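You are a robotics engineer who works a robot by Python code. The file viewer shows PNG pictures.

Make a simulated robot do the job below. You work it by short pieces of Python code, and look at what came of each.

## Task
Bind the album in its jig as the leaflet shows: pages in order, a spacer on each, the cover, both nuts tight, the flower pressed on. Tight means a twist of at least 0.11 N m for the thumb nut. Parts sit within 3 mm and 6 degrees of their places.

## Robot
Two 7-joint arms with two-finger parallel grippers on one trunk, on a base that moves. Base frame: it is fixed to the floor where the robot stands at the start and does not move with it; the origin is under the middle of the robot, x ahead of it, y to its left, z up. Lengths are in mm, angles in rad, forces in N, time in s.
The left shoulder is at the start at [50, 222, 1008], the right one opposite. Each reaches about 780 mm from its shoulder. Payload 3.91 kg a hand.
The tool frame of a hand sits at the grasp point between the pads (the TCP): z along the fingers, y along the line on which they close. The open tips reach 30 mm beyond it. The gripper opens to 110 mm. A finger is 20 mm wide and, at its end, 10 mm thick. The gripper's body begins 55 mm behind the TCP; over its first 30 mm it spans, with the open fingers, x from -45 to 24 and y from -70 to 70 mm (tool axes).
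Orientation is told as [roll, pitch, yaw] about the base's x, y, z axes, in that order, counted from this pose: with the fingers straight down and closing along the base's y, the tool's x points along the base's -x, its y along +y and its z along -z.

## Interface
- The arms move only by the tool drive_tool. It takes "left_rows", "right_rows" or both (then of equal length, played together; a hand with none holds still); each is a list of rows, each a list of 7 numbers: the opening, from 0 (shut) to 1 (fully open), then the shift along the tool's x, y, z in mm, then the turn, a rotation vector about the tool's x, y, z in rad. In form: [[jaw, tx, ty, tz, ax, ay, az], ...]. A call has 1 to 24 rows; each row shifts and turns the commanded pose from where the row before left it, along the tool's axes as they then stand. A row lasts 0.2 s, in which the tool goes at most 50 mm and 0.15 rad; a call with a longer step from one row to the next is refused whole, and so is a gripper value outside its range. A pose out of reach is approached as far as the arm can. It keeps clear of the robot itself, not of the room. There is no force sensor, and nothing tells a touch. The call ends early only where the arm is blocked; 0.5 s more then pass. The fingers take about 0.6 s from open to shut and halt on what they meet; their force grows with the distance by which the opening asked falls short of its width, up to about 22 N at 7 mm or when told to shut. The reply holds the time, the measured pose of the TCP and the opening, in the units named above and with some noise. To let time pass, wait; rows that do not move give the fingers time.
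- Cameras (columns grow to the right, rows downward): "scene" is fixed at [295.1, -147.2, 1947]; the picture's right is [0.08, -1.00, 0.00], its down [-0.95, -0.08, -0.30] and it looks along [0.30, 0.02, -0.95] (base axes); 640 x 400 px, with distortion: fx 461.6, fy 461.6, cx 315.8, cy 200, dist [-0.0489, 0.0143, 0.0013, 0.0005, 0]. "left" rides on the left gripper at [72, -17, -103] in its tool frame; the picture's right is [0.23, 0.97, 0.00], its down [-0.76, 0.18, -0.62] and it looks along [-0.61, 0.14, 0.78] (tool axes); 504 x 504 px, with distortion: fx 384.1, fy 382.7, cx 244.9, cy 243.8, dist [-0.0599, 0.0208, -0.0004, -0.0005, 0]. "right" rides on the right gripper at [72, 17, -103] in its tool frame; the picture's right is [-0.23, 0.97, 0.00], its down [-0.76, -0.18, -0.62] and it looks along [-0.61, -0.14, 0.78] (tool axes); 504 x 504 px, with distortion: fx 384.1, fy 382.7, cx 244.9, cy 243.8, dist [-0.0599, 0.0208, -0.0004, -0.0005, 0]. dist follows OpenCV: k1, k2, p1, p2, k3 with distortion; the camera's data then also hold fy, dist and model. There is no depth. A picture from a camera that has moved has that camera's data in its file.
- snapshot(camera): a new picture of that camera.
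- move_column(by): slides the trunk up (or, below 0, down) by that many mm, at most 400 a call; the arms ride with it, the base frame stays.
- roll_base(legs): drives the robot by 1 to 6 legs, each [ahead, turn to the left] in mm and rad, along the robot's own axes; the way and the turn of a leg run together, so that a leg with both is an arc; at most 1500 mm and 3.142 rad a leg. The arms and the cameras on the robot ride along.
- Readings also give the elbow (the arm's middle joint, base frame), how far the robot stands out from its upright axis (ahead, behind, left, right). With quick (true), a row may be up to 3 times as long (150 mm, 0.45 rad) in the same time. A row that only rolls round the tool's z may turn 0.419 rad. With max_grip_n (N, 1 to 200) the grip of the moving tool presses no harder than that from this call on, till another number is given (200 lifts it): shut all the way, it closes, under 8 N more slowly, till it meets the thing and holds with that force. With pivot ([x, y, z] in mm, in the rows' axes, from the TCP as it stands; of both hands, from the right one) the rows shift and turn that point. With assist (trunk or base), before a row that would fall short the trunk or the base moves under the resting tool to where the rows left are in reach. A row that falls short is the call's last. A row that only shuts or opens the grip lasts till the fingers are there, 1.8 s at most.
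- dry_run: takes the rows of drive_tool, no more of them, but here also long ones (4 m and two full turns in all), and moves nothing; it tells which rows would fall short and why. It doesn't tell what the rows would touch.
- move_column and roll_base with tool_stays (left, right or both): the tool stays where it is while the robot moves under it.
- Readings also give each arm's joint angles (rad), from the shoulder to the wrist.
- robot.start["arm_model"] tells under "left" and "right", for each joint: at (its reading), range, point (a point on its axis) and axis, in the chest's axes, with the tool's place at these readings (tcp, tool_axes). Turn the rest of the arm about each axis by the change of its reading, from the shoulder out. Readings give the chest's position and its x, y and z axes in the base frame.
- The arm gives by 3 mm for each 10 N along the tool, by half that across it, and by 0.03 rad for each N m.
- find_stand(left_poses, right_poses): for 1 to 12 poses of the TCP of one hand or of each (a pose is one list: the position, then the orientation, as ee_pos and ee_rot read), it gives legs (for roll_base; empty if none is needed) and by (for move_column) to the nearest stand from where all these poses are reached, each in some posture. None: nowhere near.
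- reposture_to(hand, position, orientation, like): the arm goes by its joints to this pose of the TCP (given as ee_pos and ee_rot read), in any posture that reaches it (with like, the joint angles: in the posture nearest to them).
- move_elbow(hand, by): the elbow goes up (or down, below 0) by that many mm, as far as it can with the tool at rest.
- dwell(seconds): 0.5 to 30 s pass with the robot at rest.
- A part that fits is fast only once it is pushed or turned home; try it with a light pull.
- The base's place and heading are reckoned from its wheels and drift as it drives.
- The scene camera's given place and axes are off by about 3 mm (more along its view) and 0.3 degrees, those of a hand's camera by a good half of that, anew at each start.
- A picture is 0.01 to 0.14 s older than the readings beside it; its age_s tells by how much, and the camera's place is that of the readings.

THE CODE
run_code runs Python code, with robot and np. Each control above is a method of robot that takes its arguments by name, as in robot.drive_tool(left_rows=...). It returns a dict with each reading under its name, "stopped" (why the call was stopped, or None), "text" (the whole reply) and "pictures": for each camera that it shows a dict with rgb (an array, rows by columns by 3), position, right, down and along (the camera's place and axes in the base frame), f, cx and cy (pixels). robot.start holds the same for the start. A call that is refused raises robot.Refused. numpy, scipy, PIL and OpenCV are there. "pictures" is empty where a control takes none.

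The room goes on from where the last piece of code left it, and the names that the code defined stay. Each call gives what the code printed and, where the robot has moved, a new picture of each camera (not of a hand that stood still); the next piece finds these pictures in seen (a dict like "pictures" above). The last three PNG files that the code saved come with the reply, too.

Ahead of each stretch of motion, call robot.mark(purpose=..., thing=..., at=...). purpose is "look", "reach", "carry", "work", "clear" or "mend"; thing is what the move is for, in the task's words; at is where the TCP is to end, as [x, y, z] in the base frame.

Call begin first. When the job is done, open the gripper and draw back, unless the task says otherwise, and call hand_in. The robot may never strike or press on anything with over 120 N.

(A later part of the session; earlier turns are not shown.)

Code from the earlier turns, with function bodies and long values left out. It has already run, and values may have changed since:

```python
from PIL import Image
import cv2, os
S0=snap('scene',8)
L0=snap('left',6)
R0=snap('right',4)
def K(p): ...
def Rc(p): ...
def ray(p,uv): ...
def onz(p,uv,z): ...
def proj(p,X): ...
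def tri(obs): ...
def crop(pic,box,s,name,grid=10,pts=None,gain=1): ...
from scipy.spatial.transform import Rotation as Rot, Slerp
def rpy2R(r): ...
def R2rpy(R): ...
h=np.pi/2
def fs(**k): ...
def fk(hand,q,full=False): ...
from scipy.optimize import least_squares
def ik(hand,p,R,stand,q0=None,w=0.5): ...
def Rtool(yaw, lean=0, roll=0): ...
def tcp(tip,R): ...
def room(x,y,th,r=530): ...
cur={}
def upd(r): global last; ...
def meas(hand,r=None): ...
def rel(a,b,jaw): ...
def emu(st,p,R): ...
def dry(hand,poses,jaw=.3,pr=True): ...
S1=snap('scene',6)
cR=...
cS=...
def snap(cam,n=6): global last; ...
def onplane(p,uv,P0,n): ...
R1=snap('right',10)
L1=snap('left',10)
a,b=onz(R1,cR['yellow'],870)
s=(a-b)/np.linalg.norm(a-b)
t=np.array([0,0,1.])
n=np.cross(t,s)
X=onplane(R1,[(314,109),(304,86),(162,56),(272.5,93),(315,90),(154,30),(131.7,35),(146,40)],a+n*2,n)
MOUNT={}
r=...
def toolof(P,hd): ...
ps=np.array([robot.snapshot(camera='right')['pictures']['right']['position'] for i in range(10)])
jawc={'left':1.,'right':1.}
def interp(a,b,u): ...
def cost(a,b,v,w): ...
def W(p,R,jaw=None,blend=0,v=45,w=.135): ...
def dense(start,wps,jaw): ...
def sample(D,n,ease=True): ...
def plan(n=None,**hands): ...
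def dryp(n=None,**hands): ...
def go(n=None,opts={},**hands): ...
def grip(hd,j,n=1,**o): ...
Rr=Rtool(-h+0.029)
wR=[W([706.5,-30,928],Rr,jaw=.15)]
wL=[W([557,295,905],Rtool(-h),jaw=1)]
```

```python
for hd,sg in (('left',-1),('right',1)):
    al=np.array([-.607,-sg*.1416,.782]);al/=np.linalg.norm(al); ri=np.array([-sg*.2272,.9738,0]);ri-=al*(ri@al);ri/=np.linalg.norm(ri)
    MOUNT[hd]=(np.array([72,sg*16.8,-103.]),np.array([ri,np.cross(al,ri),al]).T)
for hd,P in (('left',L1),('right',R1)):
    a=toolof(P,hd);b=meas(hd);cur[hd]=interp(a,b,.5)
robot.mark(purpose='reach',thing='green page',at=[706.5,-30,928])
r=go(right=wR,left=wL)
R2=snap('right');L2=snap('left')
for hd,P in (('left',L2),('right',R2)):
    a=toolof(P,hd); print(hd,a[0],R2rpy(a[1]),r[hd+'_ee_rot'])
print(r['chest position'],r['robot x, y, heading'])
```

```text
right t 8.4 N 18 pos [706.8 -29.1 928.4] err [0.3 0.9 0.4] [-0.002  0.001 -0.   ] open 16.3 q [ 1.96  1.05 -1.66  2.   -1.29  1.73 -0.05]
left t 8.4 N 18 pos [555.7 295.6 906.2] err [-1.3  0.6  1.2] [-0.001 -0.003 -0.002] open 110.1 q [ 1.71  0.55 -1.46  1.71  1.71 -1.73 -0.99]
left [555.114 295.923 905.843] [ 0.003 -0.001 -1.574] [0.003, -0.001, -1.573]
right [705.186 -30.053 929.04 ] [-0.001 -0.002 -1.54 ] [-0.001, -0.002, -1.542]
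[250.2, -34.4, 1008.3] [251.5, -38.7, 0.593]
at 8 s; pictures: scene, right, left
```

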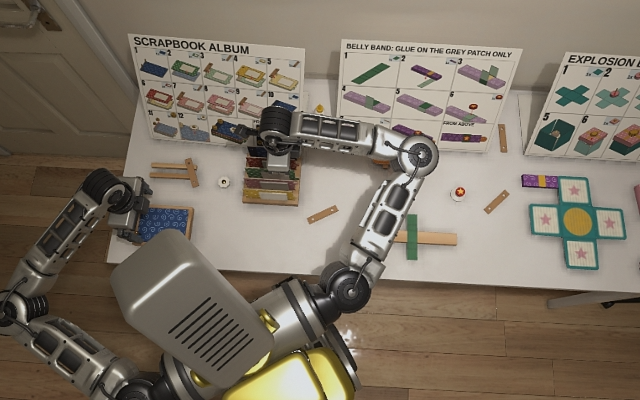

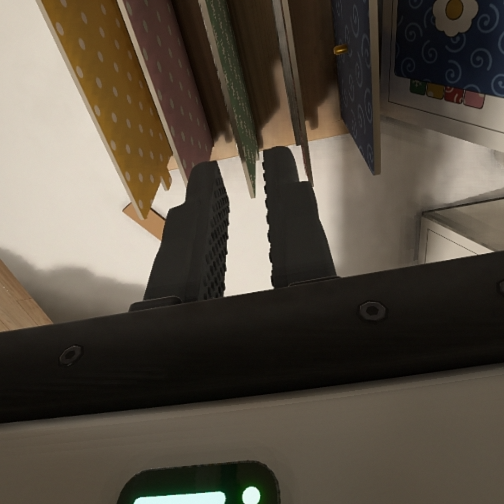

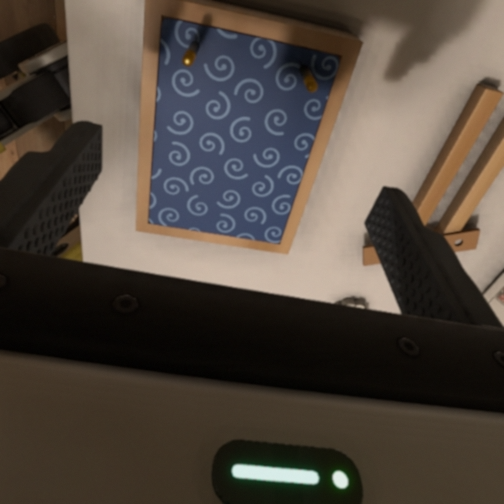

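```python
crop(R2,(120,0,400,260),4,'a.png',20,gain=1.4)
crop(L2,(125,0,375,265),4,'b.png',20,gain=1.5)
crop(L2,(170,15,340,105),7,'c.png',10,gain=1.8)
```

```text
at 8 s; pictures: a.png, b.png, c.png
```

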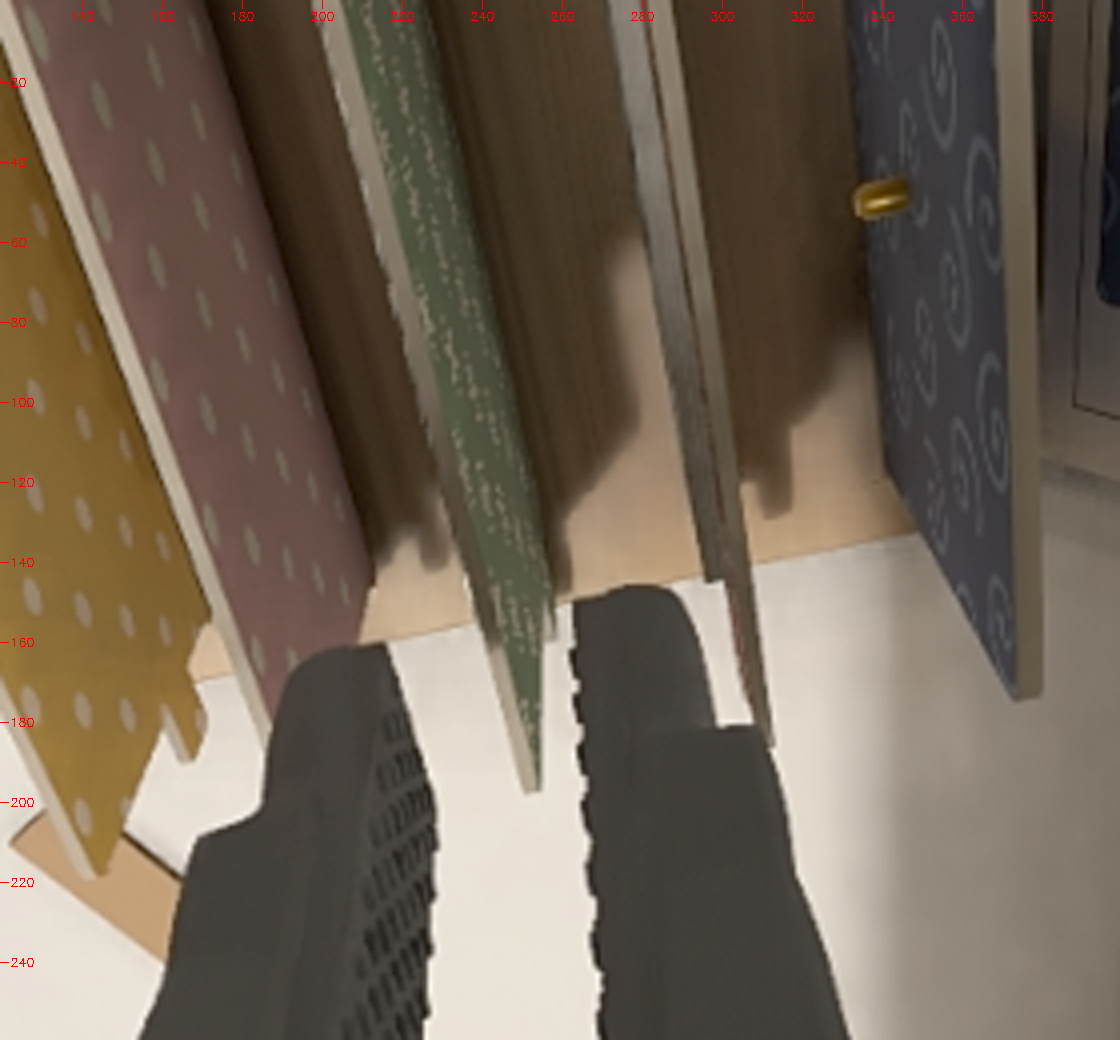

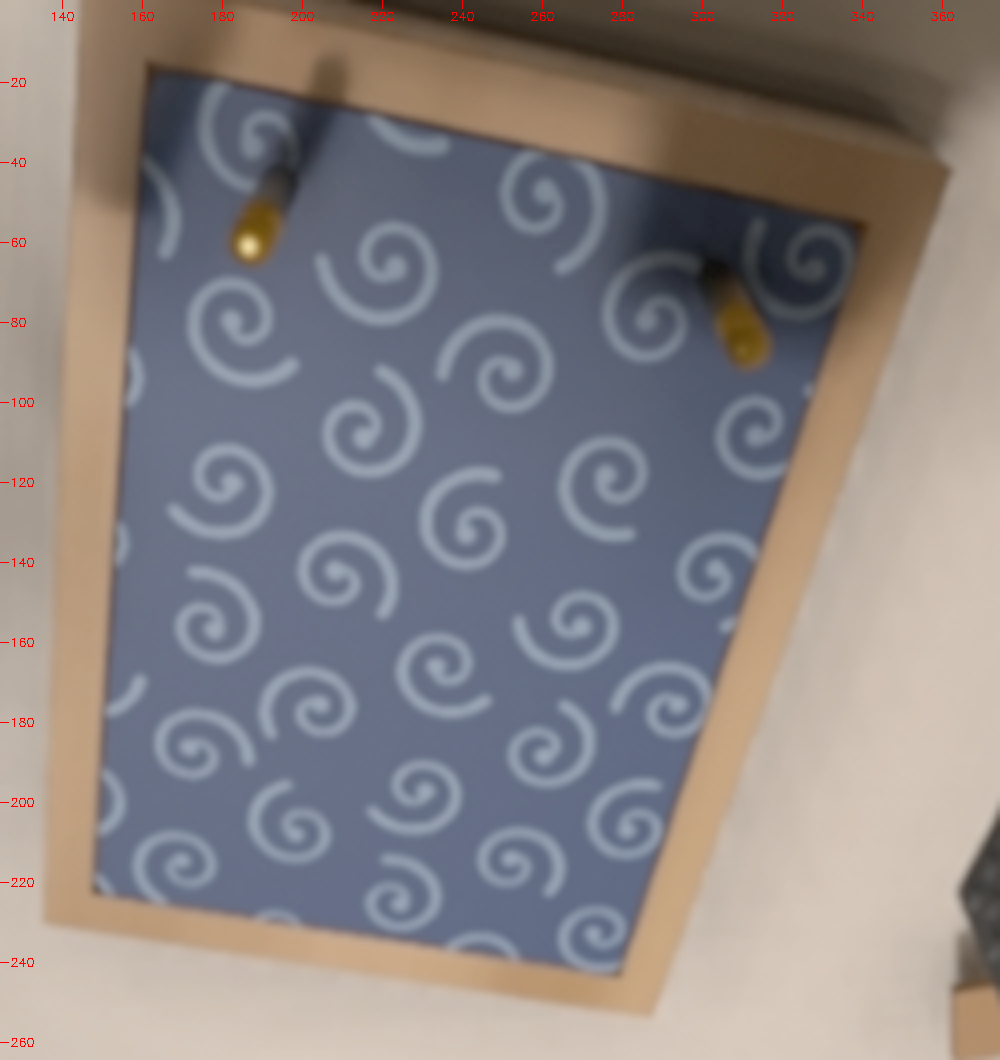

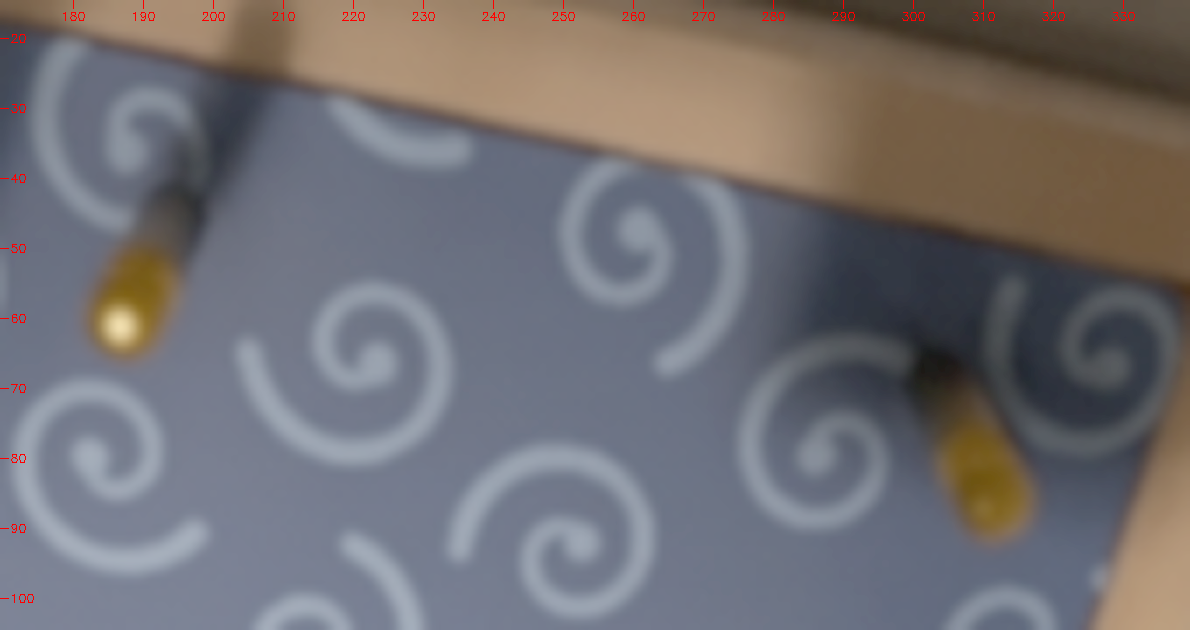

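```python
c2={'yellow':(143,219),'green':(252.5,197.5),'red':(311.5,186),'cover':(376.5,174)}
for k in ('yellow','green','red'): print(k,tri([(R1,cR[k][1]),(R2,c2[k])]))
print('cover',onz(R2,c2['cover'],872))
p,R=toolof(R2,'right')
print('pad tips',(onplane(R2,[(216,160.3),(228,203)],p-R[:,1]*8.15,R[:,1])-p)@R)
print('tips on x=9.5',(onplane(R2,[(216,160.3),(262.5,150),(190,175),(296,165),(169,209),(310,181)],p+R[:,0]*9.5,R[:,0])-p)@R)
print('tips on x=13',(onplane(R2,[(216,160.3),(262.5,150)],p+R[:,0]*13,R[:,0])-p)@R)
print('green edge',onz(R2,[(252.5,197.5),(202,0)],868.5))
J2=[(161.3,15),(341,55.5),(279.3,243.3),(147.5,222.5)];J0=[(407.5,67.5),(366,173),(222.5,145),(245.3,27.5)]
for a,b in zip(J2,J0): print(tri([(L2,a),(L0,b)]))
print('posts top',tri([(L2,(187,61)),(L0,(397.8,99.3))]),tri([(L2,(311.5,87)),(L0,(366,167))]))
for z in (782,785,788):
    J=onz(L2,J2,z);print(z,J.ravel(),np.linalg.norm(J-np.roll(J,1,0),axis=1)); print(onz(L2,[(194.5,42.5),(303,68)],z))
```

```text
yellow (array([648.074, -56.687, 873.772]), [array([ 1.9, -0.5]), array([1.5, 1.6])])
green (array([704.561, -55.207, 873.721]), [array([ 1.6, -0.6]), array([1.5, 1.7])])
red (array([733.141, -54.528, 873.344]), [array([ 1.4, -0.7]), array([1.4, 1.6])])
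cover [763.326 -53.737 872.   ]
pad tips [[12.064 -8.15  27.054]
 [-5.746 -8.15  24.902]]
tips on x=9.5 [[  9.5    -9.218  32.619]
 [  9.5     9.086  32.894]
 [  9.5   -18.818  24.865]
 [  9.5    20.076  15.591]
 [  9.5   -23.588   3.43 ]
 [  9.5    23.201   3.267]]
tips on x=13 [[13.    -7.761 25.024]
 [13.     9.518 25.284]]
green edge [[703.516 -57.29  868.5  ]
 [701.254  29.999 868.5  ]]
(array([505.129, 332.89 , 796.494]), [array([-0.4, -0.3]), array([-0.3,  0.3])])
(array([594.34 , 336.231, 802.083]), [array([-2.1, -1.4]), array([-0.8,  1.3])])
(array([599.382, 209.562, 797.206]), [array([-1.1, -0.7]), array([-0.4,  1. ])])
(array([507.782, 207.878, 798.307]), [array([-1. , -0.6]), array([-0.6,  1. ])])
posts top (array([522.494, 322.438, 827.22 ]), [array([-1.2, -0.8]), array([-0.6,  0.7])]) (array([579.627, 323.562, 824.458]), [array([-2.5, -1.6]), array([-0.9,  1.5])])
782 [503.104 330.376 782.    601.195 332.736 782.    604.754 197.707 782.    506.157 195.11  782.   ] [135.3    98.119 135.076  98.632]
[[521.904 321.024 782.   ]
 [582.866 321.589 782.   ]]
785 [503.569 330.875 785.    600.362 333.204 785.    603.874 199.962 785.    506.581 197.4   785.   ] [133.509  96.821 133.289  97.327]
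[[522.12  321.647 785.   ]
 [582.275 322.204 785.   ]]
788 [504.033 331.374 788.    599.528 333.672 788.    602.993 202.217 788.    507.005 199.689 788.   ] [131.719  95.522 131.501  96.022]
[[522.335 322.27  788.   ]
 [581.684 322.82  788.   ]]
at 8 s; pictures: none, as the robot has not moved
```

```python
def multi(items,s,name,half=16,gain=1.6,cols=4):
    tiles=[]
    for it in items:
        P,(u,v)=it[:2]; im=P['rgb']; 
        M=np.array([[s,0,(half-u)*s],[0,s,(half-v)*s]],float)
        c=cv2.warpAffine(im,M,(2*half*s,2*half*s),flags=cv2.INTER_CUBIC)
        c=np.ascontiguousarray((255*(c/255.)**(1/gain)).astype(np.uint8))
        m=half*s
        for d in range(-half//5*5,half+1,5):
            cv2.line(c,(m+d*s,0),(m+d*s,6),(255,0,0),1);cv2.line(c,(0,m+d*s),(6,m+d*s),(255,0,0),1)
        cv2.drawMarker(c,(m,m),(0,255,255),cv2.MARKER_CROSS,9,1)
        cv2.putText(c,'%.1f,%.1f'%(u,v),(10,2*m-8),0,.45,(255,0,0),1); c[-1]=255;c[:,-1]=255
        tiles.append(c)
    while len(tiles)%cols: tiles.append(np.zeros_like(tiles[0]))
    Image.fromarray(np.vstack([np.hstack(tiles[i:i+cols]) for i in range(0,len(tiles),cols)])).save(name)
multi([(R1,u) for u in [(391,123),(391,171),(102,185),(121,220),(70,355),(372,311)]]+[(R2,(216,160.3)),(R2,(262.5,150))]+[(L1,u) for u in [(101.5,125),(101.5,169),(384,186),(364,223),(125,304),(408,346)]]+[(R2,(228,203))],8,'a.png',half=20,gain=1.8)
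```

```text
at 8 s; pictures: a.png
```

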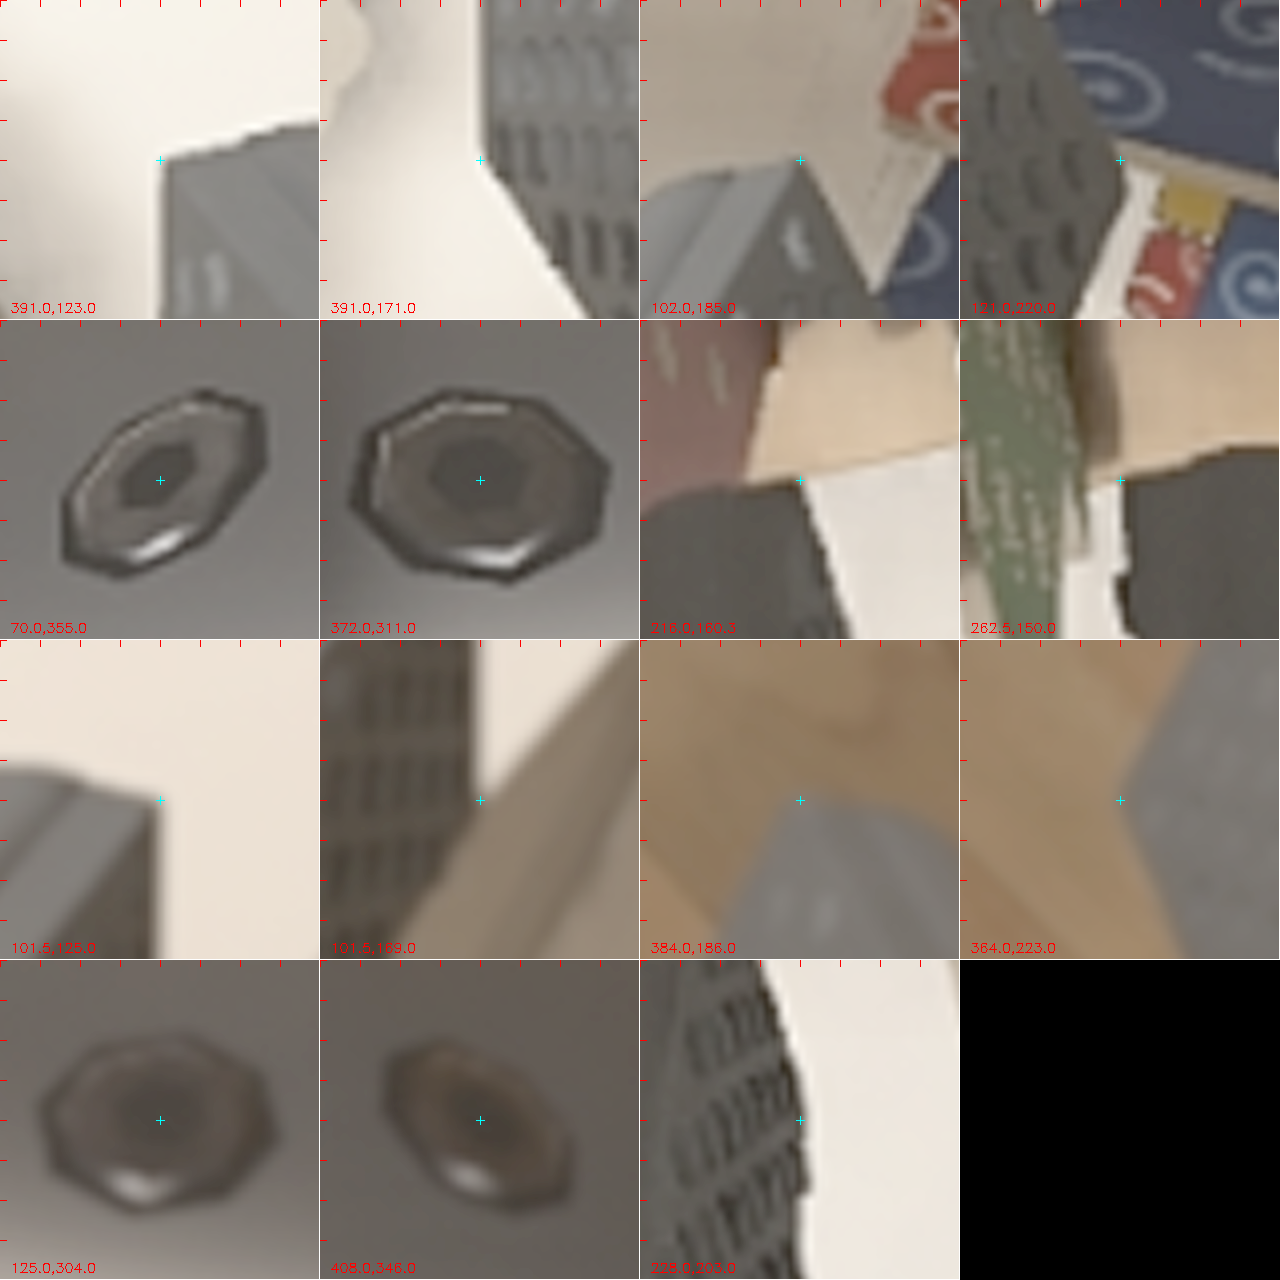

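```python
PICS={'S0':(S0,'scene',0),'L0':(L0,'left',0),'R0':(R0,'right',0),'L1':(L1,'left',1),'R1':(R1,'right',1),'L2':(L2,'left',1),'R2':(R2,'right',1)}
TOOLOBS=[('right','tip',1,1,110,(391.2,123.2)),('right','tip',-1,1,110,(391.2,171)),('right','tip',1,-1,110,(102,185)),('right','tip',-1,-1,110,(122,223.3)),
('right','tip',1,-1,16.4,(216,160.3)),('right','tip',1,1,16.4,(262.5,150.2)),('right','screw',0,-1,0,(69.7,354.5)),('right','screw',0,1,0,(371.8,310.2)),
('left','tip',1,-1,110,(101.3,125.3)),('left','tip',1,1,110,(382.7,185)),('left','tip',-1,1,110,(363.7,223)),('left','screw',0,-1,0,(125,303.3)),('left','screw',0,1,0,(408,345.5))]
OBS={}
def ob(name,**k): OBS.setdefault(name,{}).update(k)
for k in cR:
    ob(k+'S',R1=cR[k][0],S0=cS[k][0])
    if cR[k][1]: ob(k+'F',R1=cR[k][1],S0=cS[k][1])
for k in c2: ob(k+'F',R2=c2[k])
ob('coverF',S0=cS['cover'][1])
for i,(a,b) in enumerate(zip(J2,J0)): ob('jig%d'%i,L2=a,L0=b)
ob('jig3',S0=(183.3,243.7));ob('jig2',S0=(188,209.5));ob('jig1',S0=(141,206.7));ob('jig0',S0=(135.5,240.5))
ob('postN',L2=(187,61),L0=(397.8,99.3),S0=(136,232.2));ob('postF',L2=(311.5,87),L0=(366,167),S0=(139.8,210))
ob('flower',R1=(359.5,158.3),L0=(128.7,204.3),S0=(223.4,181.3))
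ob('sRf',S0=(188.5,162.7),L0=(220.7,258.5),L2=(458.5,241.5),R1=(423.5,229.7));ob('sRn',S0=(193.6,181.7),L0=(207.5,216))
ob('sA1',S0=(312.4,218.7),R0=(356.3,270.8));ob('sAc',S0=(309.3,224),R0=(362,259.5),R2=(122,210.3));ob('sAd',S0=(306.2,217.8),R0=(370.8,268.2))
ob('sp1',L0=(253,51),L2=(180.5,215.5),S0=(180.2,238.4));ob('sp2',L0=(344,99),L2=(215.5,108.5),S0=(152.3,229.3));ob('sp3',L0=(368.5,104),L2=(223.5,66.5));ob('sp4',L0=(233.5,139.5),L2=(274.5,233.5));ob('sp5',L0=(355.5,144),L2=(286,79.5))
CAL={}
def pj(P,c):
    x=c[...,0]/c[...,2];y=c[...,1]/c[...,2];k1,k2,p1,p2,k3=P['dist'];r2=x*x+y*y;d=1+k1*r2+k2*r2*r2
    return np.stack([P['f']*(x*d+2*p1*x*y+p2*(r2+2*x*x))+P['cx'],P['fy']*(y*d+p1*(r2+2*y*y)+2*p2*x*y)+P['cy']],-1)
def rv(v): return cv2.Rodrigues(np.array(v,float))[0]
def BA(show=True):
    names=list(OBS);pics=[k for k in PICS if PICS[k][1]!='scene']
    X0=[tri([(PICS[k][0],np.array(u)) for k,u in OBS[n].items()])[0] for n in names]
    x0=np.r_[np.zeros(18),np.zeros(3),[9.5,0,30,24,20,-62],np.zeros(6*len(pics)),np.ravel(X0)]
    base={k:(PICS[k][0]['position'],Rc(PICS[k][0])) for k in PICS}
    def unpack(x):
        cal={c:x[6*i:6*i+6] for i,c in enumerate(('scene','left','right'))}; dr=x[18:21];g=x[21:27]
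        pn={k:x[27+6*i:33+6*i] for i,k in enumerate(pics)}; X=x[27+6*len(pics):].reshape(-1,3); cams={}
        for k,(P,c,ep) in PICS.items():
            p,R=base[k]
            if k in pn:
                tp=p-R@MOUNT[c][1].T@MOUNT[c][0]; D=rv(pn[k][3:]); p=tp+D@(p-tp)+pn[k][:3]; R=D@R
            p=p+R@cal[c][:3];R=R@rv(cal[c][3:])
            if ep==0:
                D=rv([0,0,dr[2]]);o=np.array([250,-35,0]);p=D@(p-o)+o+[dr[0],dr[1],0];R=D@R
            cams[k]=(p,R)
        return cal,dr,g,pn,X,cams
    def f(x,v=False):
        cal,dr,g,pn,X,cams=unpack(x);res=[]
        res+=list(cal['scene']/[3,3,6,.005,.005,.005])
        for c in('left','right'): res+=list(cal[c]/[1.7,1.7,3.5,.003,.003,.003])
        res+=list(dr/[5,5,.01])+list((g-[9.5,0,30,24,20,-62])/[1,.7,.5,5,20,20])
        for k in pn: res+=list(pn[k]/[.6,.6,.6,.0015,.0015,.0015])
        for hd,ty,sx,sy,w,uv in TOOLOBS:
            Q=np.array([sx*g[0],sy*(w/2+g[1]),g[2]]) if ty=='tip' else np.array([g[3],sy*g[4],g[5]])
            m,M=MOUNT[hd];c=(Q-m-M@cal[hd][:3])@(M@rv(cal[hd][3:])); e=pj(L0,c)-uv;res+=list(e/.6)
            if v: print(hd,ty,e.round(1),end='; ')
        for n,Q in zip(names,X):
            es={}
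            for k,uv in OBS[n].items():
                p,R=cams[k];e=pj(PICS[k][0],(Q-p)@R)-uv;res+=list(e/.6);es[k]=list(map(float,e.round(1)))
            if v: print('\n',n,Q.round(1),es,end='')
        return np.array(res)
    s=least_squares(f,x0,loss='soft_l1',f_scale=2,x_scale='jac'); f(s.x,show)
    cal,dr,g,pn,X,cams=unpack(s.x); print('\ncal',cal,'\ndrift',dr,'g',g)
    CAL.update(cal);CAL['dr']=dr;CAL['g']=g;CAL['cams']=cams;CAL['X']=dict(zip(names,X));CAL['pn']=pn
BA()
```

```text
right tip [-0.   0.1]; right tip [ 0.1 -0.4]; right tip [-0.2  0.1]; right tip [0.1 0.4]; right tip [ 0.  -0.3]; right tip [-0.3 -0. ]; right screw [ 0.1 -0. ]; right screw [-0.  0.]; left tip [ 0.1 -0. ]; left tip [0.2 0.3]; left tip [-0.2 -0.2]; left screw [-0.1  0.1]; left screw [ 0.1 -0.1]; 
 yellowS [645.9  66.4 874.6] {'R1': [-0.0, 0.0], 'S0': [0.0, 0.2]}
 yellowF [649.  -55.9 875.6] {'R1': [0.0, -0.0], 'S0': [0.2, -0.2], 'R2': [-0.0, -0.0]}
 pinkS [674.5  67.8 871.7] {'R1': [-0.0, 0.1], 'S0': [-0.1, 0.3]}
 pinkF [676.5 -55.1 875.5] {'R1': [-0.0, 0.1], 'S0': [0.0, 0.2]}
 greenS [704.5  69.5 869.6] {'R1': [-0.0, 0.0], 'S0': [-0.1, 0.1]}
 greenF [704.5 -54.2 876.1] {'R1': [0.2, -0.1], 'S0': [-0.2, 0.2], 'R2': [0.1, 0.1]}
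 redS [732.7  70.2 869.2] {'R1': [0.0, -0.0], 'S0': [0.1, -0.1]}
 redF [732.4 -53.4 876.1] {'R1': [0.1, -0.2], 'S0': [-0.4, 0.1], 'R2': [0.1, 0.1]}
 coverS [761.3  70.6 871.5] {'R1': [0.1, -0.0], 'S0': [0.2, -0.1]}
 coverF [762.1 -52.8 875.8] {'R2': [-0.0, -0.0], 'S0': [0.0, -0.1]}
 jig0 [506.6 333.9 802.9] {'L2': [0.5, 0.3], 'L0': [0.5, -0.5], 'S0': [-0.2, 0.2]}
 jig1 [594.6 336.9 808.6] {'L2': [-0.2, -0.2], 'L0': [-0.6, 0.4], 'S0': [-1.0, 0.2]}
 jig2 [599.7 212.2 803.2] {'L2': [0.3, 0.2], 'L0': [0.2, -0.4], 'S0': [0.1, -0.0]}
 jig3 [509.5 210.3 803.5] {'L2': [0.5, 0.2], 'L0': [0.2, -0.5], 'S0': [-0.3, -0.0]}
 postN [523.7 323.6 833.1] {'L2': [0.1, 0.1], 'L0': [0.2, -0.3], 'S0': [0.1, -0.4]}
 postF [580.  324.7 831. ] {'L2': [-0.4, -0.2], 'L0': [-0.2, 0.9], 'S0': [0.6, 0.3]}
 flower [688.3 135.7 788.3] {'R1': [-0.0, -0.0], 'L0': [0.0, 0.1], 'S0': [-0.0, 0.2]}
 sRf [731.2 235.9 793.7] {'S0': [0.1, 0.2], 'L0': [-0.0, -0.3], 'L2': [0.2, 0.1], 'R1': [0.0, -0.0]}
 sRn [678.4 212.7 796.8] {'S0': [-0.0, -0.0], 'L0': [-0.0, -0.0]}
 sA1 [ 607.5 -109.8  783.6] {'S0': [0.2, -0.0], 'R0': [0.1, -0.0]}
 sAc [ 593.2 -102.7  782.1] {'S0': [0.1, -0.1], 'R0': [-0.1, 0.1], 'R2': [-0.1, -0.1]}
 sAd [609.  -93.1 781.8] {'S0': [0.0, -0.0], 'R0': [0.0, -0.0]}
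 sp1 [525.2 219.1 801.7] {'L0': [-0.6, 2.0], 'L2': [-7.0, -0.8], 'S0': [0.6, -0.9]}
 sp2 [539.8 295.7 804.8] {'L0': [0.2, -0.4], 'L2': [0.2, 0.1], 'S0': [-0.2, -0.2]}
 sp3 [539.8 317.1 801.7] {'L0': [0.1, -0.1], 'L2': [0.1, 0.0]}
 sp4 [593.6 219.9 803.2] {'L0': [-0.2, 0.4], 'L2': [-0.3, -0.2]}
 sp5 [572.3 318.9 805.5] {'L0': [0.1, -0.2], 'L2': [0.1, 0.1]}
cal {'scene': array([-0.373,  0.628,  2.045, -0.002, -0.001,  0.001]), 'left': array([ 0.203,  0.975, -2.147, -0.001,  0.001,  0.001]), 'right': array([-0.113,  0.65 ,  1.979,  0.   ,  0.001, -0.001])} 
drift [4.538 0.358 0.004] g [  9.632   0.626  30.07   23.682  25.048 -63.38 ]
at 8 s; pictures: none, as the robot has not moved
```

```python
OBS.pop('sp1'); BA(False)
def cal(P,c,key=None):
    Q=dict(P)
    if key in CAL['cams']: p,R=CAL['cams'][key]
    else: R=Rc(P);p=P['position']+R@CAL[c][:3];R=R@rv(CAL[c][3:])
    Q['position']=p;Q['right'],Q['down'],Q['along']=R.T;return Q
R1c=cal(R1,'right','R1');R2c=cal(R2,'right','R2');L2c=cal(L2,'left','L2')
zp=876
for k in cR:
    print(k,onz(R1c,cR[k][0],zp),CAL['X'][k+'F'])
print(onz(R2c,[(252.5,197.5),(202,0)],zp),toolof(R2,'right')[0]+CAL['pn']['R2'][:3],cur['right'][0])
a,b=onz(R1c,cR['yellow'],zp); s=(a-b)/np.linalg.norm(a-b); t=np.array([0,0,1.]); n=np.cross(t,s); print(n,np.linalg.norm(a-b))
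X=onplane(R1c,[(314,109),(304,86),(162,56),(272.5,93),(315,90),(154,30),(131.7,35),(146,40)],a+n*2,n); print(np.c_[(X-a)@s,(X-a)@t])
def pageframe(beta,phi):
    n=np.array([np.cos(phi)*np.cos(beta),np.cos(phi)*np.sin(beta),np.sin(phi)]);t=np.array([-np.sin(phi)*np.cos(beta),-np.sin(phi)*np.sin(beta),np.cos(phi)]);return np.cross(n,t),t,n
st=(250.2,-34.5,.593,1008)
for C,be,ph in [((620,150,915),2.36,.785),((620,150,915),2.2,.7),((640,150,920),2.5,.7),((620,170,900),2.4,.87)]:
    s,t,n=pageframe(be,ph);C=np.array(C,float)
    RR=np.array([s,-n,-t]).T;RL=np.array([s,t,-n]).T
    print(C,be,ph,'R',ik('right',C-42*s+48*t,RR,st,last['right_joint angles']),'L',ik('left',C+22*n,RL,st,last['left_joint angles']))
```

```text
cal {'scene': array([-0.427,  0.386,  0.643, -0.002, -0.001, -0.   ]), 'left': array([ 0.139,  0.923, -2.137, -0.002,  0.002,  0.001]), 'right': array([-0.056,  0.61 ,  1.99 ,  0.   ,  0.001, -0.   ])} 
drift [3.821 1.309 0.002] g [  9.629   0.625  30.076  23.613  25.094 -63.29 ]
yellow [645.379  65.852 876.   ] [648.924 -55.907 875.502]
pink [672.694  66.232 876.   ] [676.371 -55.109 875.417]
green [701.062  67.212 876.   ] [704.424 -54.198 875.971]
red [728.275  67.659 876.   ] [732.35  -53.415 875.886]
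cover [757.773  68.814 876.   ] [762.132 -53.013 875.465]
[[704.372 -54.089 876.   ]
 [702.177  28.69  876.   ]] [705.474 -30.328 929.279] [706.5 -30.  928. ]
[-1.    -0.028  0.   ] 121.73971731419006
[[ -10.475  -12.221]
 [ -10.697  -61.638]
 [-107.     -10.546]
 [ -38.365  -14.408]
 [  -1.774  -61.979]
 [-122.416  -66.091]
 [-129.97   -33.181]
 [-121.063  -33.113]]
[620. 150. 915.] 2.36 0.785 R (array([ 1.816,  0.97 , -1.613,  1.96 , -0.802,  1.119,  0.69 ]), np.float64(0.0014048976556615624)) L (array([ 1.451,  0.55 , -1.238,  1.961,  1.561, -1.073, -1.549]), np.float64(0.001693445482831697))
[620. 150. 915.] 2.2 0.7 R (array([ 1.894,  0.963, -1.634,  2.061, -0.948,  1.056,  0.985]), np.float64(0.002214032119184226)) L (array([ 1.346,  0.556, -1.153,  1.896,  1.697, -1.066, -1.842]), np.float64(0.002274053788527399))
[640. 150. 920.] 2.5 0.7 R (array([ 1.825,  0.877, -1.592,  1.785, -0.785,  1.319,  0.548]), np.float64(0.000950620223196694)) L (array([ 1.453,  0.548, -1.271,  1.989,  1.398, -0.975, -1.346]), np.float64(0.0017056681114850374))
[620. 170. 900.] 2.4 0.87 R (array([ 1.715,  0.928, -1.599,  1.89 , -0.757,  1.079,  0.563]), np.float64(0.0012090583002578098)) L (array([ 1.473,  0.56 , -1.274,  1.933,  1.56 , -1.129, -1.541]), np.float64(0.0015708183646175418))
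at 8 s; pictures: none, as the robot has not moved
```

```python
robot.mark(purpose='reach',thing='green page',at=[703.2,-29,880])
go(right=[W([703.3,-29,912],Rr,blend=8,v=25),W([703.3,-29,880],Rr,v=20)])
grip('right',0)
```

```text
right t 9.5 N 4 pos [703.9 -29.5 880.2] err [ 0.6 -0.5  0.2] [-0.002 -0.     0.002] open 16.3 q [ 1.86  1.08 -1.69  2.05 -1.38  1.63 -0.04]
right grip 4.1 None [703.9 -29.6 880.1]
at 10 s; pictures: scene, right
```

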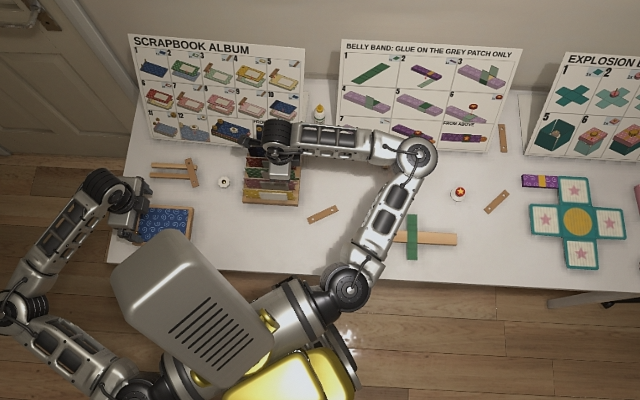

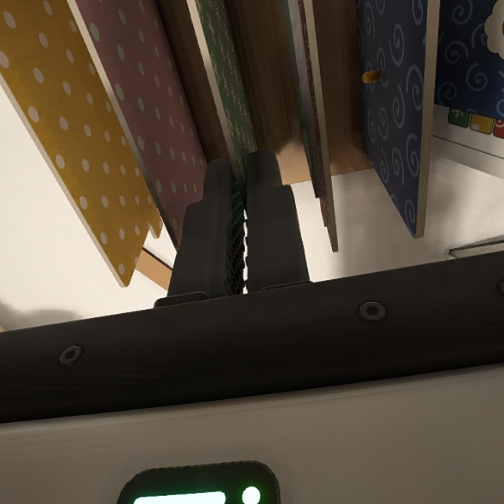

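```python
HC=np.array([630,160,920.]); hs,ht,hn=pageframe(2.4,.8)
HRR=np.array([hs,-hn,-ht]).T; HRL=np.array([hs,ht,-hn]).T
HR=HC-41*hs+46*ht+1.5*hn
def liftpath(p0):
    sd=Rr[:,0]
    return [W(p0+[0,0,38],Rr,blend=14,v=28),W(p0+45*sd+[0,0,98],Rr,blend=22),W(HR,HRR)]
wR=liftpath(cur['right'][0]); wL=[W(HC+48*hn,HRL)]
print(HR)
ok=dryp(right=wR,left=wL)
rows,ends,N=plan(right=wR,left=wL)
for (q,j),(ql,_) in zip(ends['right'],ends['left']):
    c=np.array([[96,1.5,5],[96,1.5,88],[-35,1.5,88]])@q[1].T+q[0]; print(c.round(0).ravel(),ql[0].round(0))
if ok:
    robot.mark(purpose='carry',thing='green page',at=list(HR))
    go(right=wR,left=wL); L3=snap('left'); R3=snap('right')
```

```text
[625.868 108.184 953.125]
dry 12 every row is in reach
[702.  67. 889. 702.  67. 806. 706. -64. 806.] [559. 290. 907.]
[702.  71. 918. 702.  71. 835. 706. -59. 835.] [564. 280. 912.]
[701.  97. 953. 701.  97. 870. 705. -34. 870.] [568. 269. 916.]
[700. 120. 972. 694. 122. 889. 688.  -8. 886.] [572. 259. 921.]
[699. 131. 973. 686. 137. 891. 668.   8. 884.] [577. 249. 925.]
[698. 141. 971. 678. 151. 891. 649.  24. 882.] [581. 239. 930.]
[697. 149. 969. 671. 165. 892. 630.  41. 881.] [586. 229. 934.]
[696. 158. 966. 665. 178. 892. 611.  59. 882.] [590. 218. 939.]
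[695. 165. 962. 658. 191. 892. 594.  77. 883.] [594. 208. 943.]
[693. 172. 957. 653. 203. 892. 578.  96. 886.] [599. 198. 948.]
[690. 178. 952. 647. 215. 891. 563. 115. 889.] [603. 188. 952.]
[689. 181. 949. 645. 221. 891. 556. 124. 891.] [605. 183. 954.]
right t 13.0 N 12 pos [626.3 108.5 953.3] err [0.4 0.3 0.2] [ 0.001  0.003 -0.002] open 4.1 q [ 1.76  0.91 -1.56  1.86 -0.79  1.18  0.63]
left t 13.0 N 12 pos [604.3 184.7 954.6] err [-1.   2.1  0.2] [ 0.001 -0.005  0.   ] open 110.1 q [ 1.49  0.6  -1.2   1.96  1.61 -1.13 -1.55]
at 13 s; pictures: scene, right, left
```

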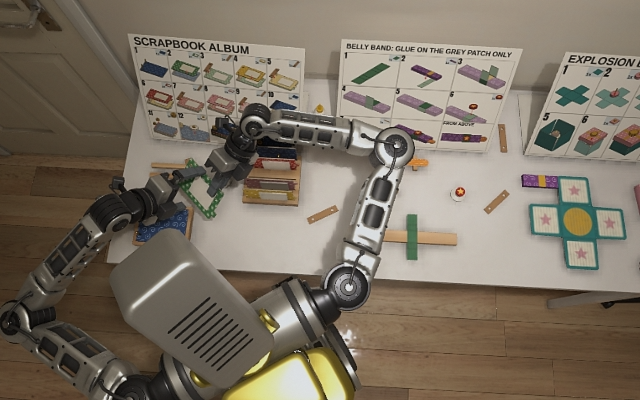

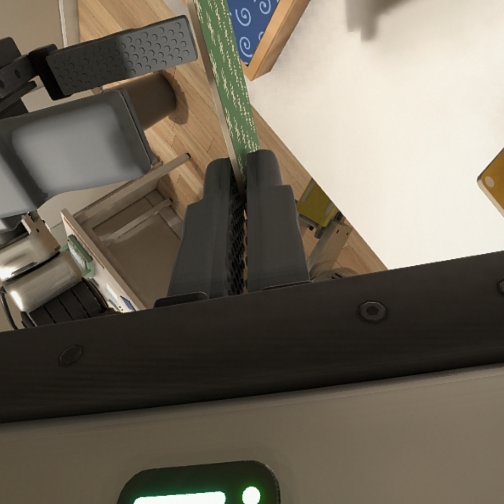

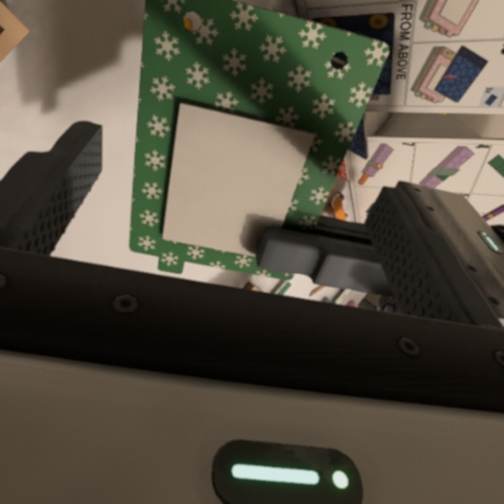

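```python
crop(L3,(115,0,405,290),4,'a.png',20,gain=1.4)
crop(R3,(20,0,300,200),4,'b.png',20,gain=1.3)
L3c=cal(L3,'left');R3c=cal(R3,'right')
pl,Rl_=toolof(L3,'left');pr,Rr_=toolof(R3,'right')
print(pl-cur['left'][0],pr-cur['right'][0])
P0=pr-0.5*Rr_[:,1]*(-1)
X=onplane(L3c,[(192,21),(339,60.5),(129,250),(391,42),(147,0),(290,277)],P0,Rr_[:,1]); print((X-pl)@Rl_,np.linalg.norm(X[0]-X[1]))
```

```text
[-1.755  2.543 -1.29 ] [-0.003  1.845 -0.567]
[[ 47.626 -29.776  47.57 ]
 [ 47.073  25.571  47.873]
 [-63.463 -46.221  47.07 ]
 [ 57.665  41.826  48.001]
 [ 50.677 -45.8    47.493]
 [-63.48   40.669  47.549]] 55.351044149838
at 13 s; pictures: a.png, b.png
```

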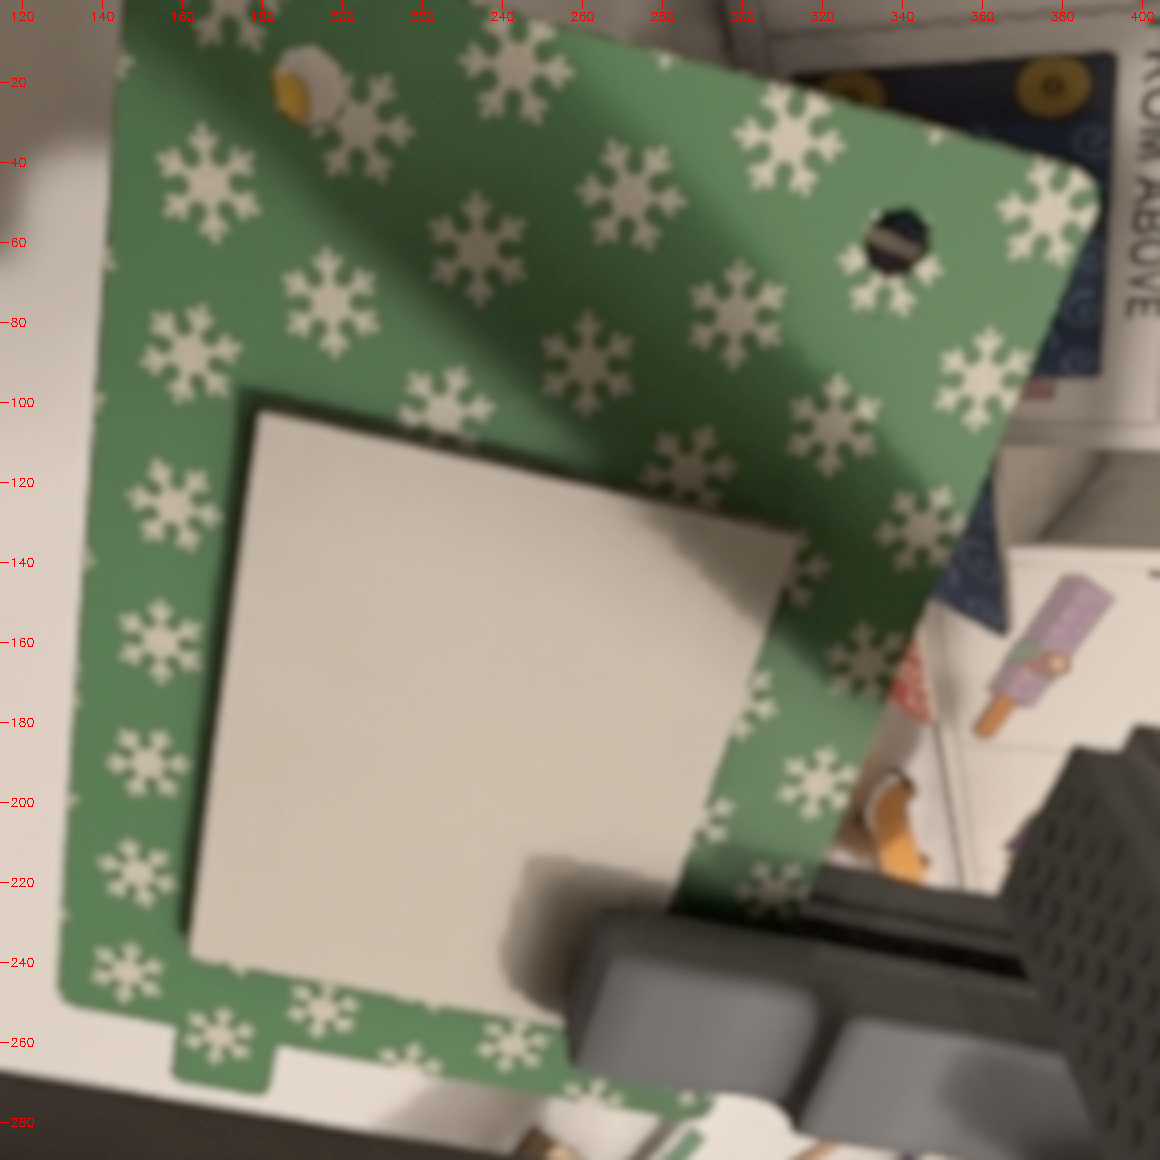

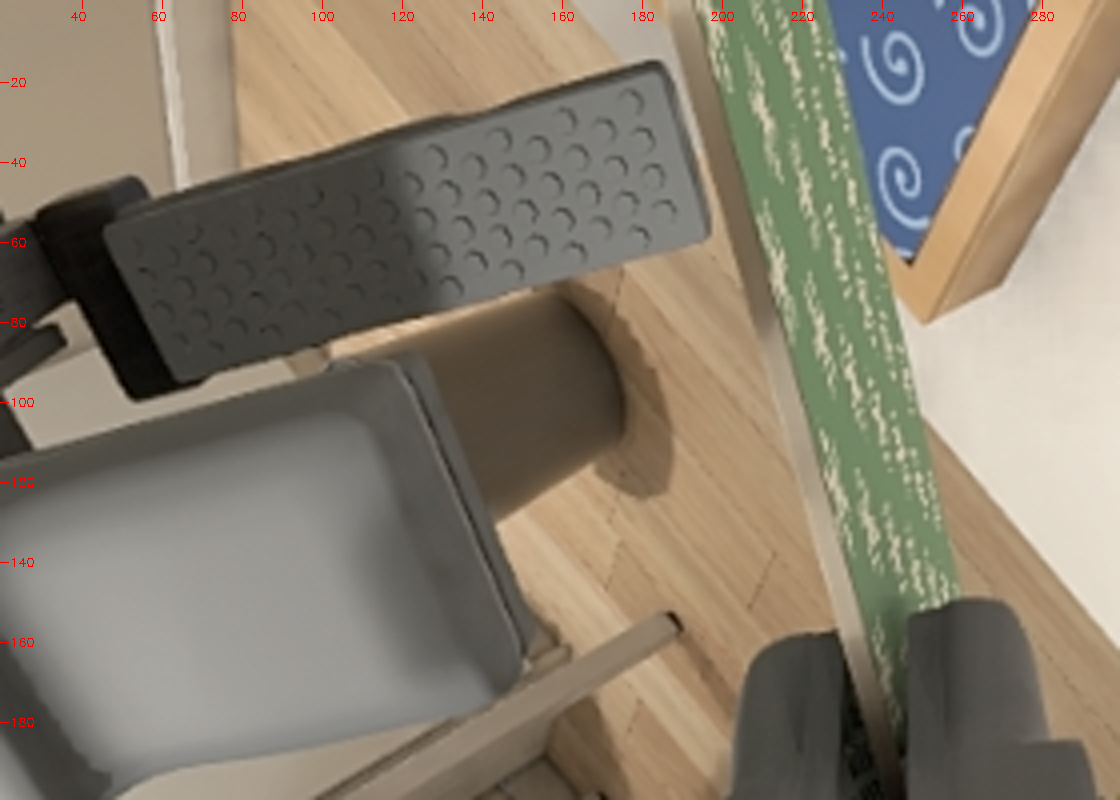

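```python
X=onplane(R3c,[(185.5,14),(197.3,58.5)],pl-55.6*Rl_[:,1],Rl_[:,1]); print('L tips in R tool',(X-pr)@Rr_,'in L tool',(X-pl)@Rl_)
top=pl+42*Rl_[:,1]
X=onplane(R3c,[(186.5,0),(192.5,0),(218,120),(224.5,115)],top,Rl_[:,1]); print('top edge',(X-pr)@Rr_,(X-pl)@Rl_)
X=onplane(R3c,[(224.5,0),(256,135)],pl-46*Rl_[:,1],Rl_[:,1]); print('bottom edge back',(X-pr)@Rr_,(X-pl)@Rl_)
```

```text
L tips in R tool [[ 51.852 -16.412 103.397]
 [ 31.684 -16.872 103.383]] in L tool [[ 11.498 -55.6    30.383]
 [ -8.667 -55.6    29.848]]
top edge [[63.464  0.362  5.712]
 [63.128  1.771  5.704]
 [32.863 -0.215  5.69 ]
 [33.856  1.972  5.679]] [[22.967 42.    47.737]
 [22.626 42.    49.144]
 [-7.631 42.    47.047]
 [-6.646 42.    49.238]]
bottom edge back [[ 53.997   3.48   93.689]
 [-10.321   3.74   93.635]] [[ 13.562 -46.     50.335]
 [-50.756 -46.     50.358]]
at 13 s; pictures: none, as the robot has not moved
```

```python
def trel(hd,d,rot=(0,0,0)):
    p,R=cur[hd]; return p+R@np.array(d,float),R@rv(rot)
p,R=trel('left',[2.5,-2.1,25.5])
robot.mark(purpose='reach',thing='green page (handover to the left hand)',at=list(p))
go(left=[W(p,R,v=15)])
grip('left',0,max_grip_n=14)
L4=snap('left');R4=snap('right')
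crop(R4,(100,0,330,200),4,'a.png',20,gain=1.3)
```

```text
left t 13.7 N 2 pos [617.9 175.2 932.5] err [-1.1  1.8 -2.2] [-0.002 -0.001  0.001] open 110.1 q [ 1.46  0.55 -1.23  1.92  1.56 -1.09 -1.55]
left grip 89.2 None [617.8 175.3 932.5]
at 15 s; pictures: scene, left, a.png
```

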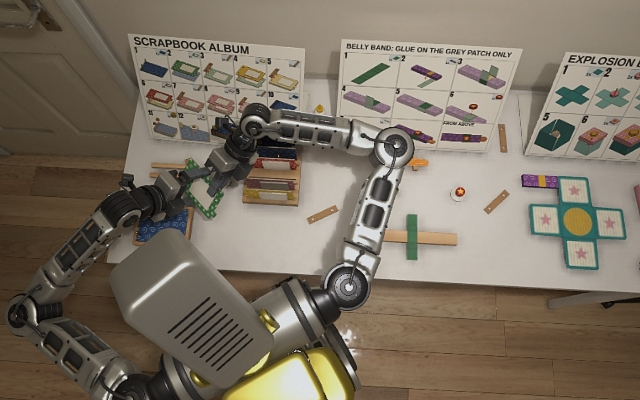

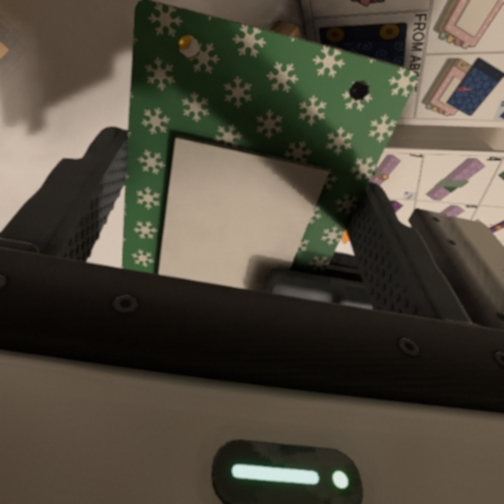

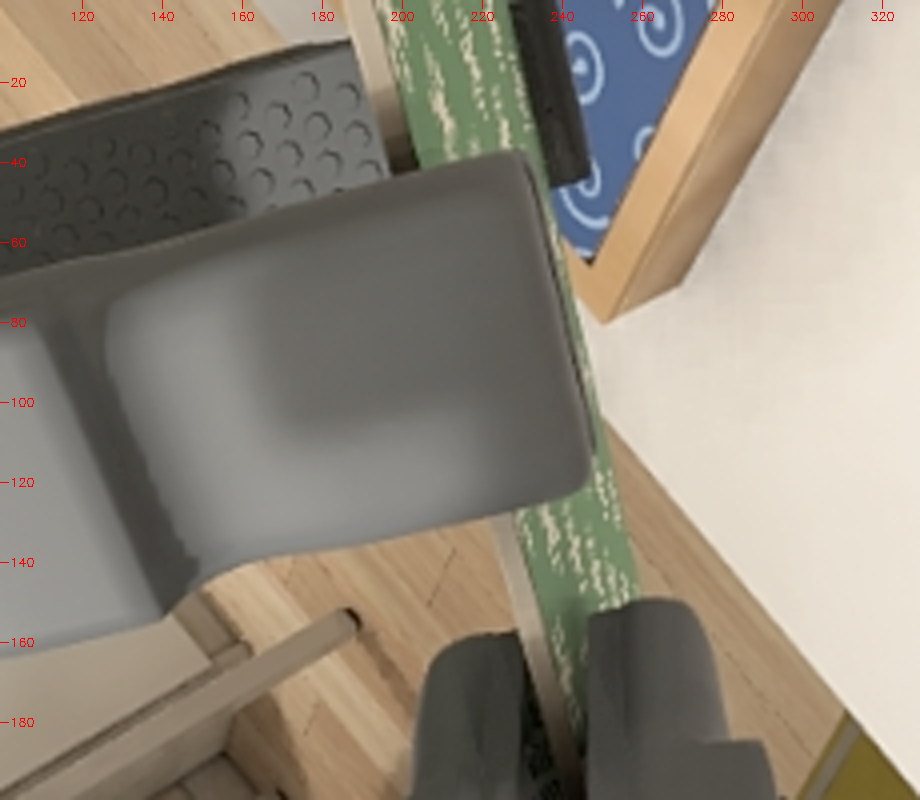

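```python
L4c=cal(L4,'left');R4c=cal(R4,'right');pl,Rl_=toolof(L4,'left');pr,Rr_=toolof(R4,'right')
def toolcam(P,hd):
    Q=dict(P);m,M=MOUNT[hd];Q['position']=m+M@CAL[hd][:3];Q['right'],Q['down'],Q['along']=(M@rv(CAL[hd][3:])).T;return Q
T=toolcam(L4,'left')
for z in (21,22.5,24,25.5):
    X=onz(T,[(188,45.3),(359,91),(135,20),(122.5,260),(417,85),(351,210)],z);print(z,X[:,:2].ravel(),np.linalg.norm(X[0]-X[1]))
TR=toolcam(R4,'right')
print('near tip',onplane(TR,[(230,38),(247.5,114)],[0,0,5.7-.6],np.array([0,0,1.])))
print('far tip',onplane(TR,[(247,44),(238,0)],[0,0,5.7+89.8],np.array([0,0,1.])),'page back',onplane(TR,[(226,0),(237,46)],[0,0,5.7+89.2],np.array([0,0,1.])))
multi([(L4,(188,45.3)),(L4,(359,91)),(L4,(135,20)),(L4,(417,85)),(L4,(122.5,260)),(L4,(351,210)),(L4,(128,130)),(L4,(372,185))],8,'a.png',half=20)
```

```text
21 [ 45.193 -27.712  44.363  27.848  48.612 -43.767 -46.62  -43.744  50.67   45.346   0.564  43.333] 55.56647117565085
22.5 [ 44.867 -27.842  44.027  28.379  48.326 -44.087 -48.037 -44.064  50.409  46.084  -0.292  44.047] 56.22668467330825
24 [ 44.541 -27.971  43.692  28.909  48.041 -44.408 -49.454 -44.384  50.148  46.823  -1.148  44.762] 56.886898170965644
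25.5 [ 44.215 -28.101  43.356  29.44   47.756 -44.728 -50.87  -44.704  49.887  47.561  -2.004  45.476] 57.547111668623046
near tip [[52.982  8.513  5.1  ]
 [32.861  8.433  5.1  ]]
far tip [[33.994  9.001 95.5  ]
 [52.487  9.17  95.5  ]] page back [[53.745  4.044 94.9  ]
 [34.318  4.264 94.9  ]]
at 15 s; pictures: a.png
```

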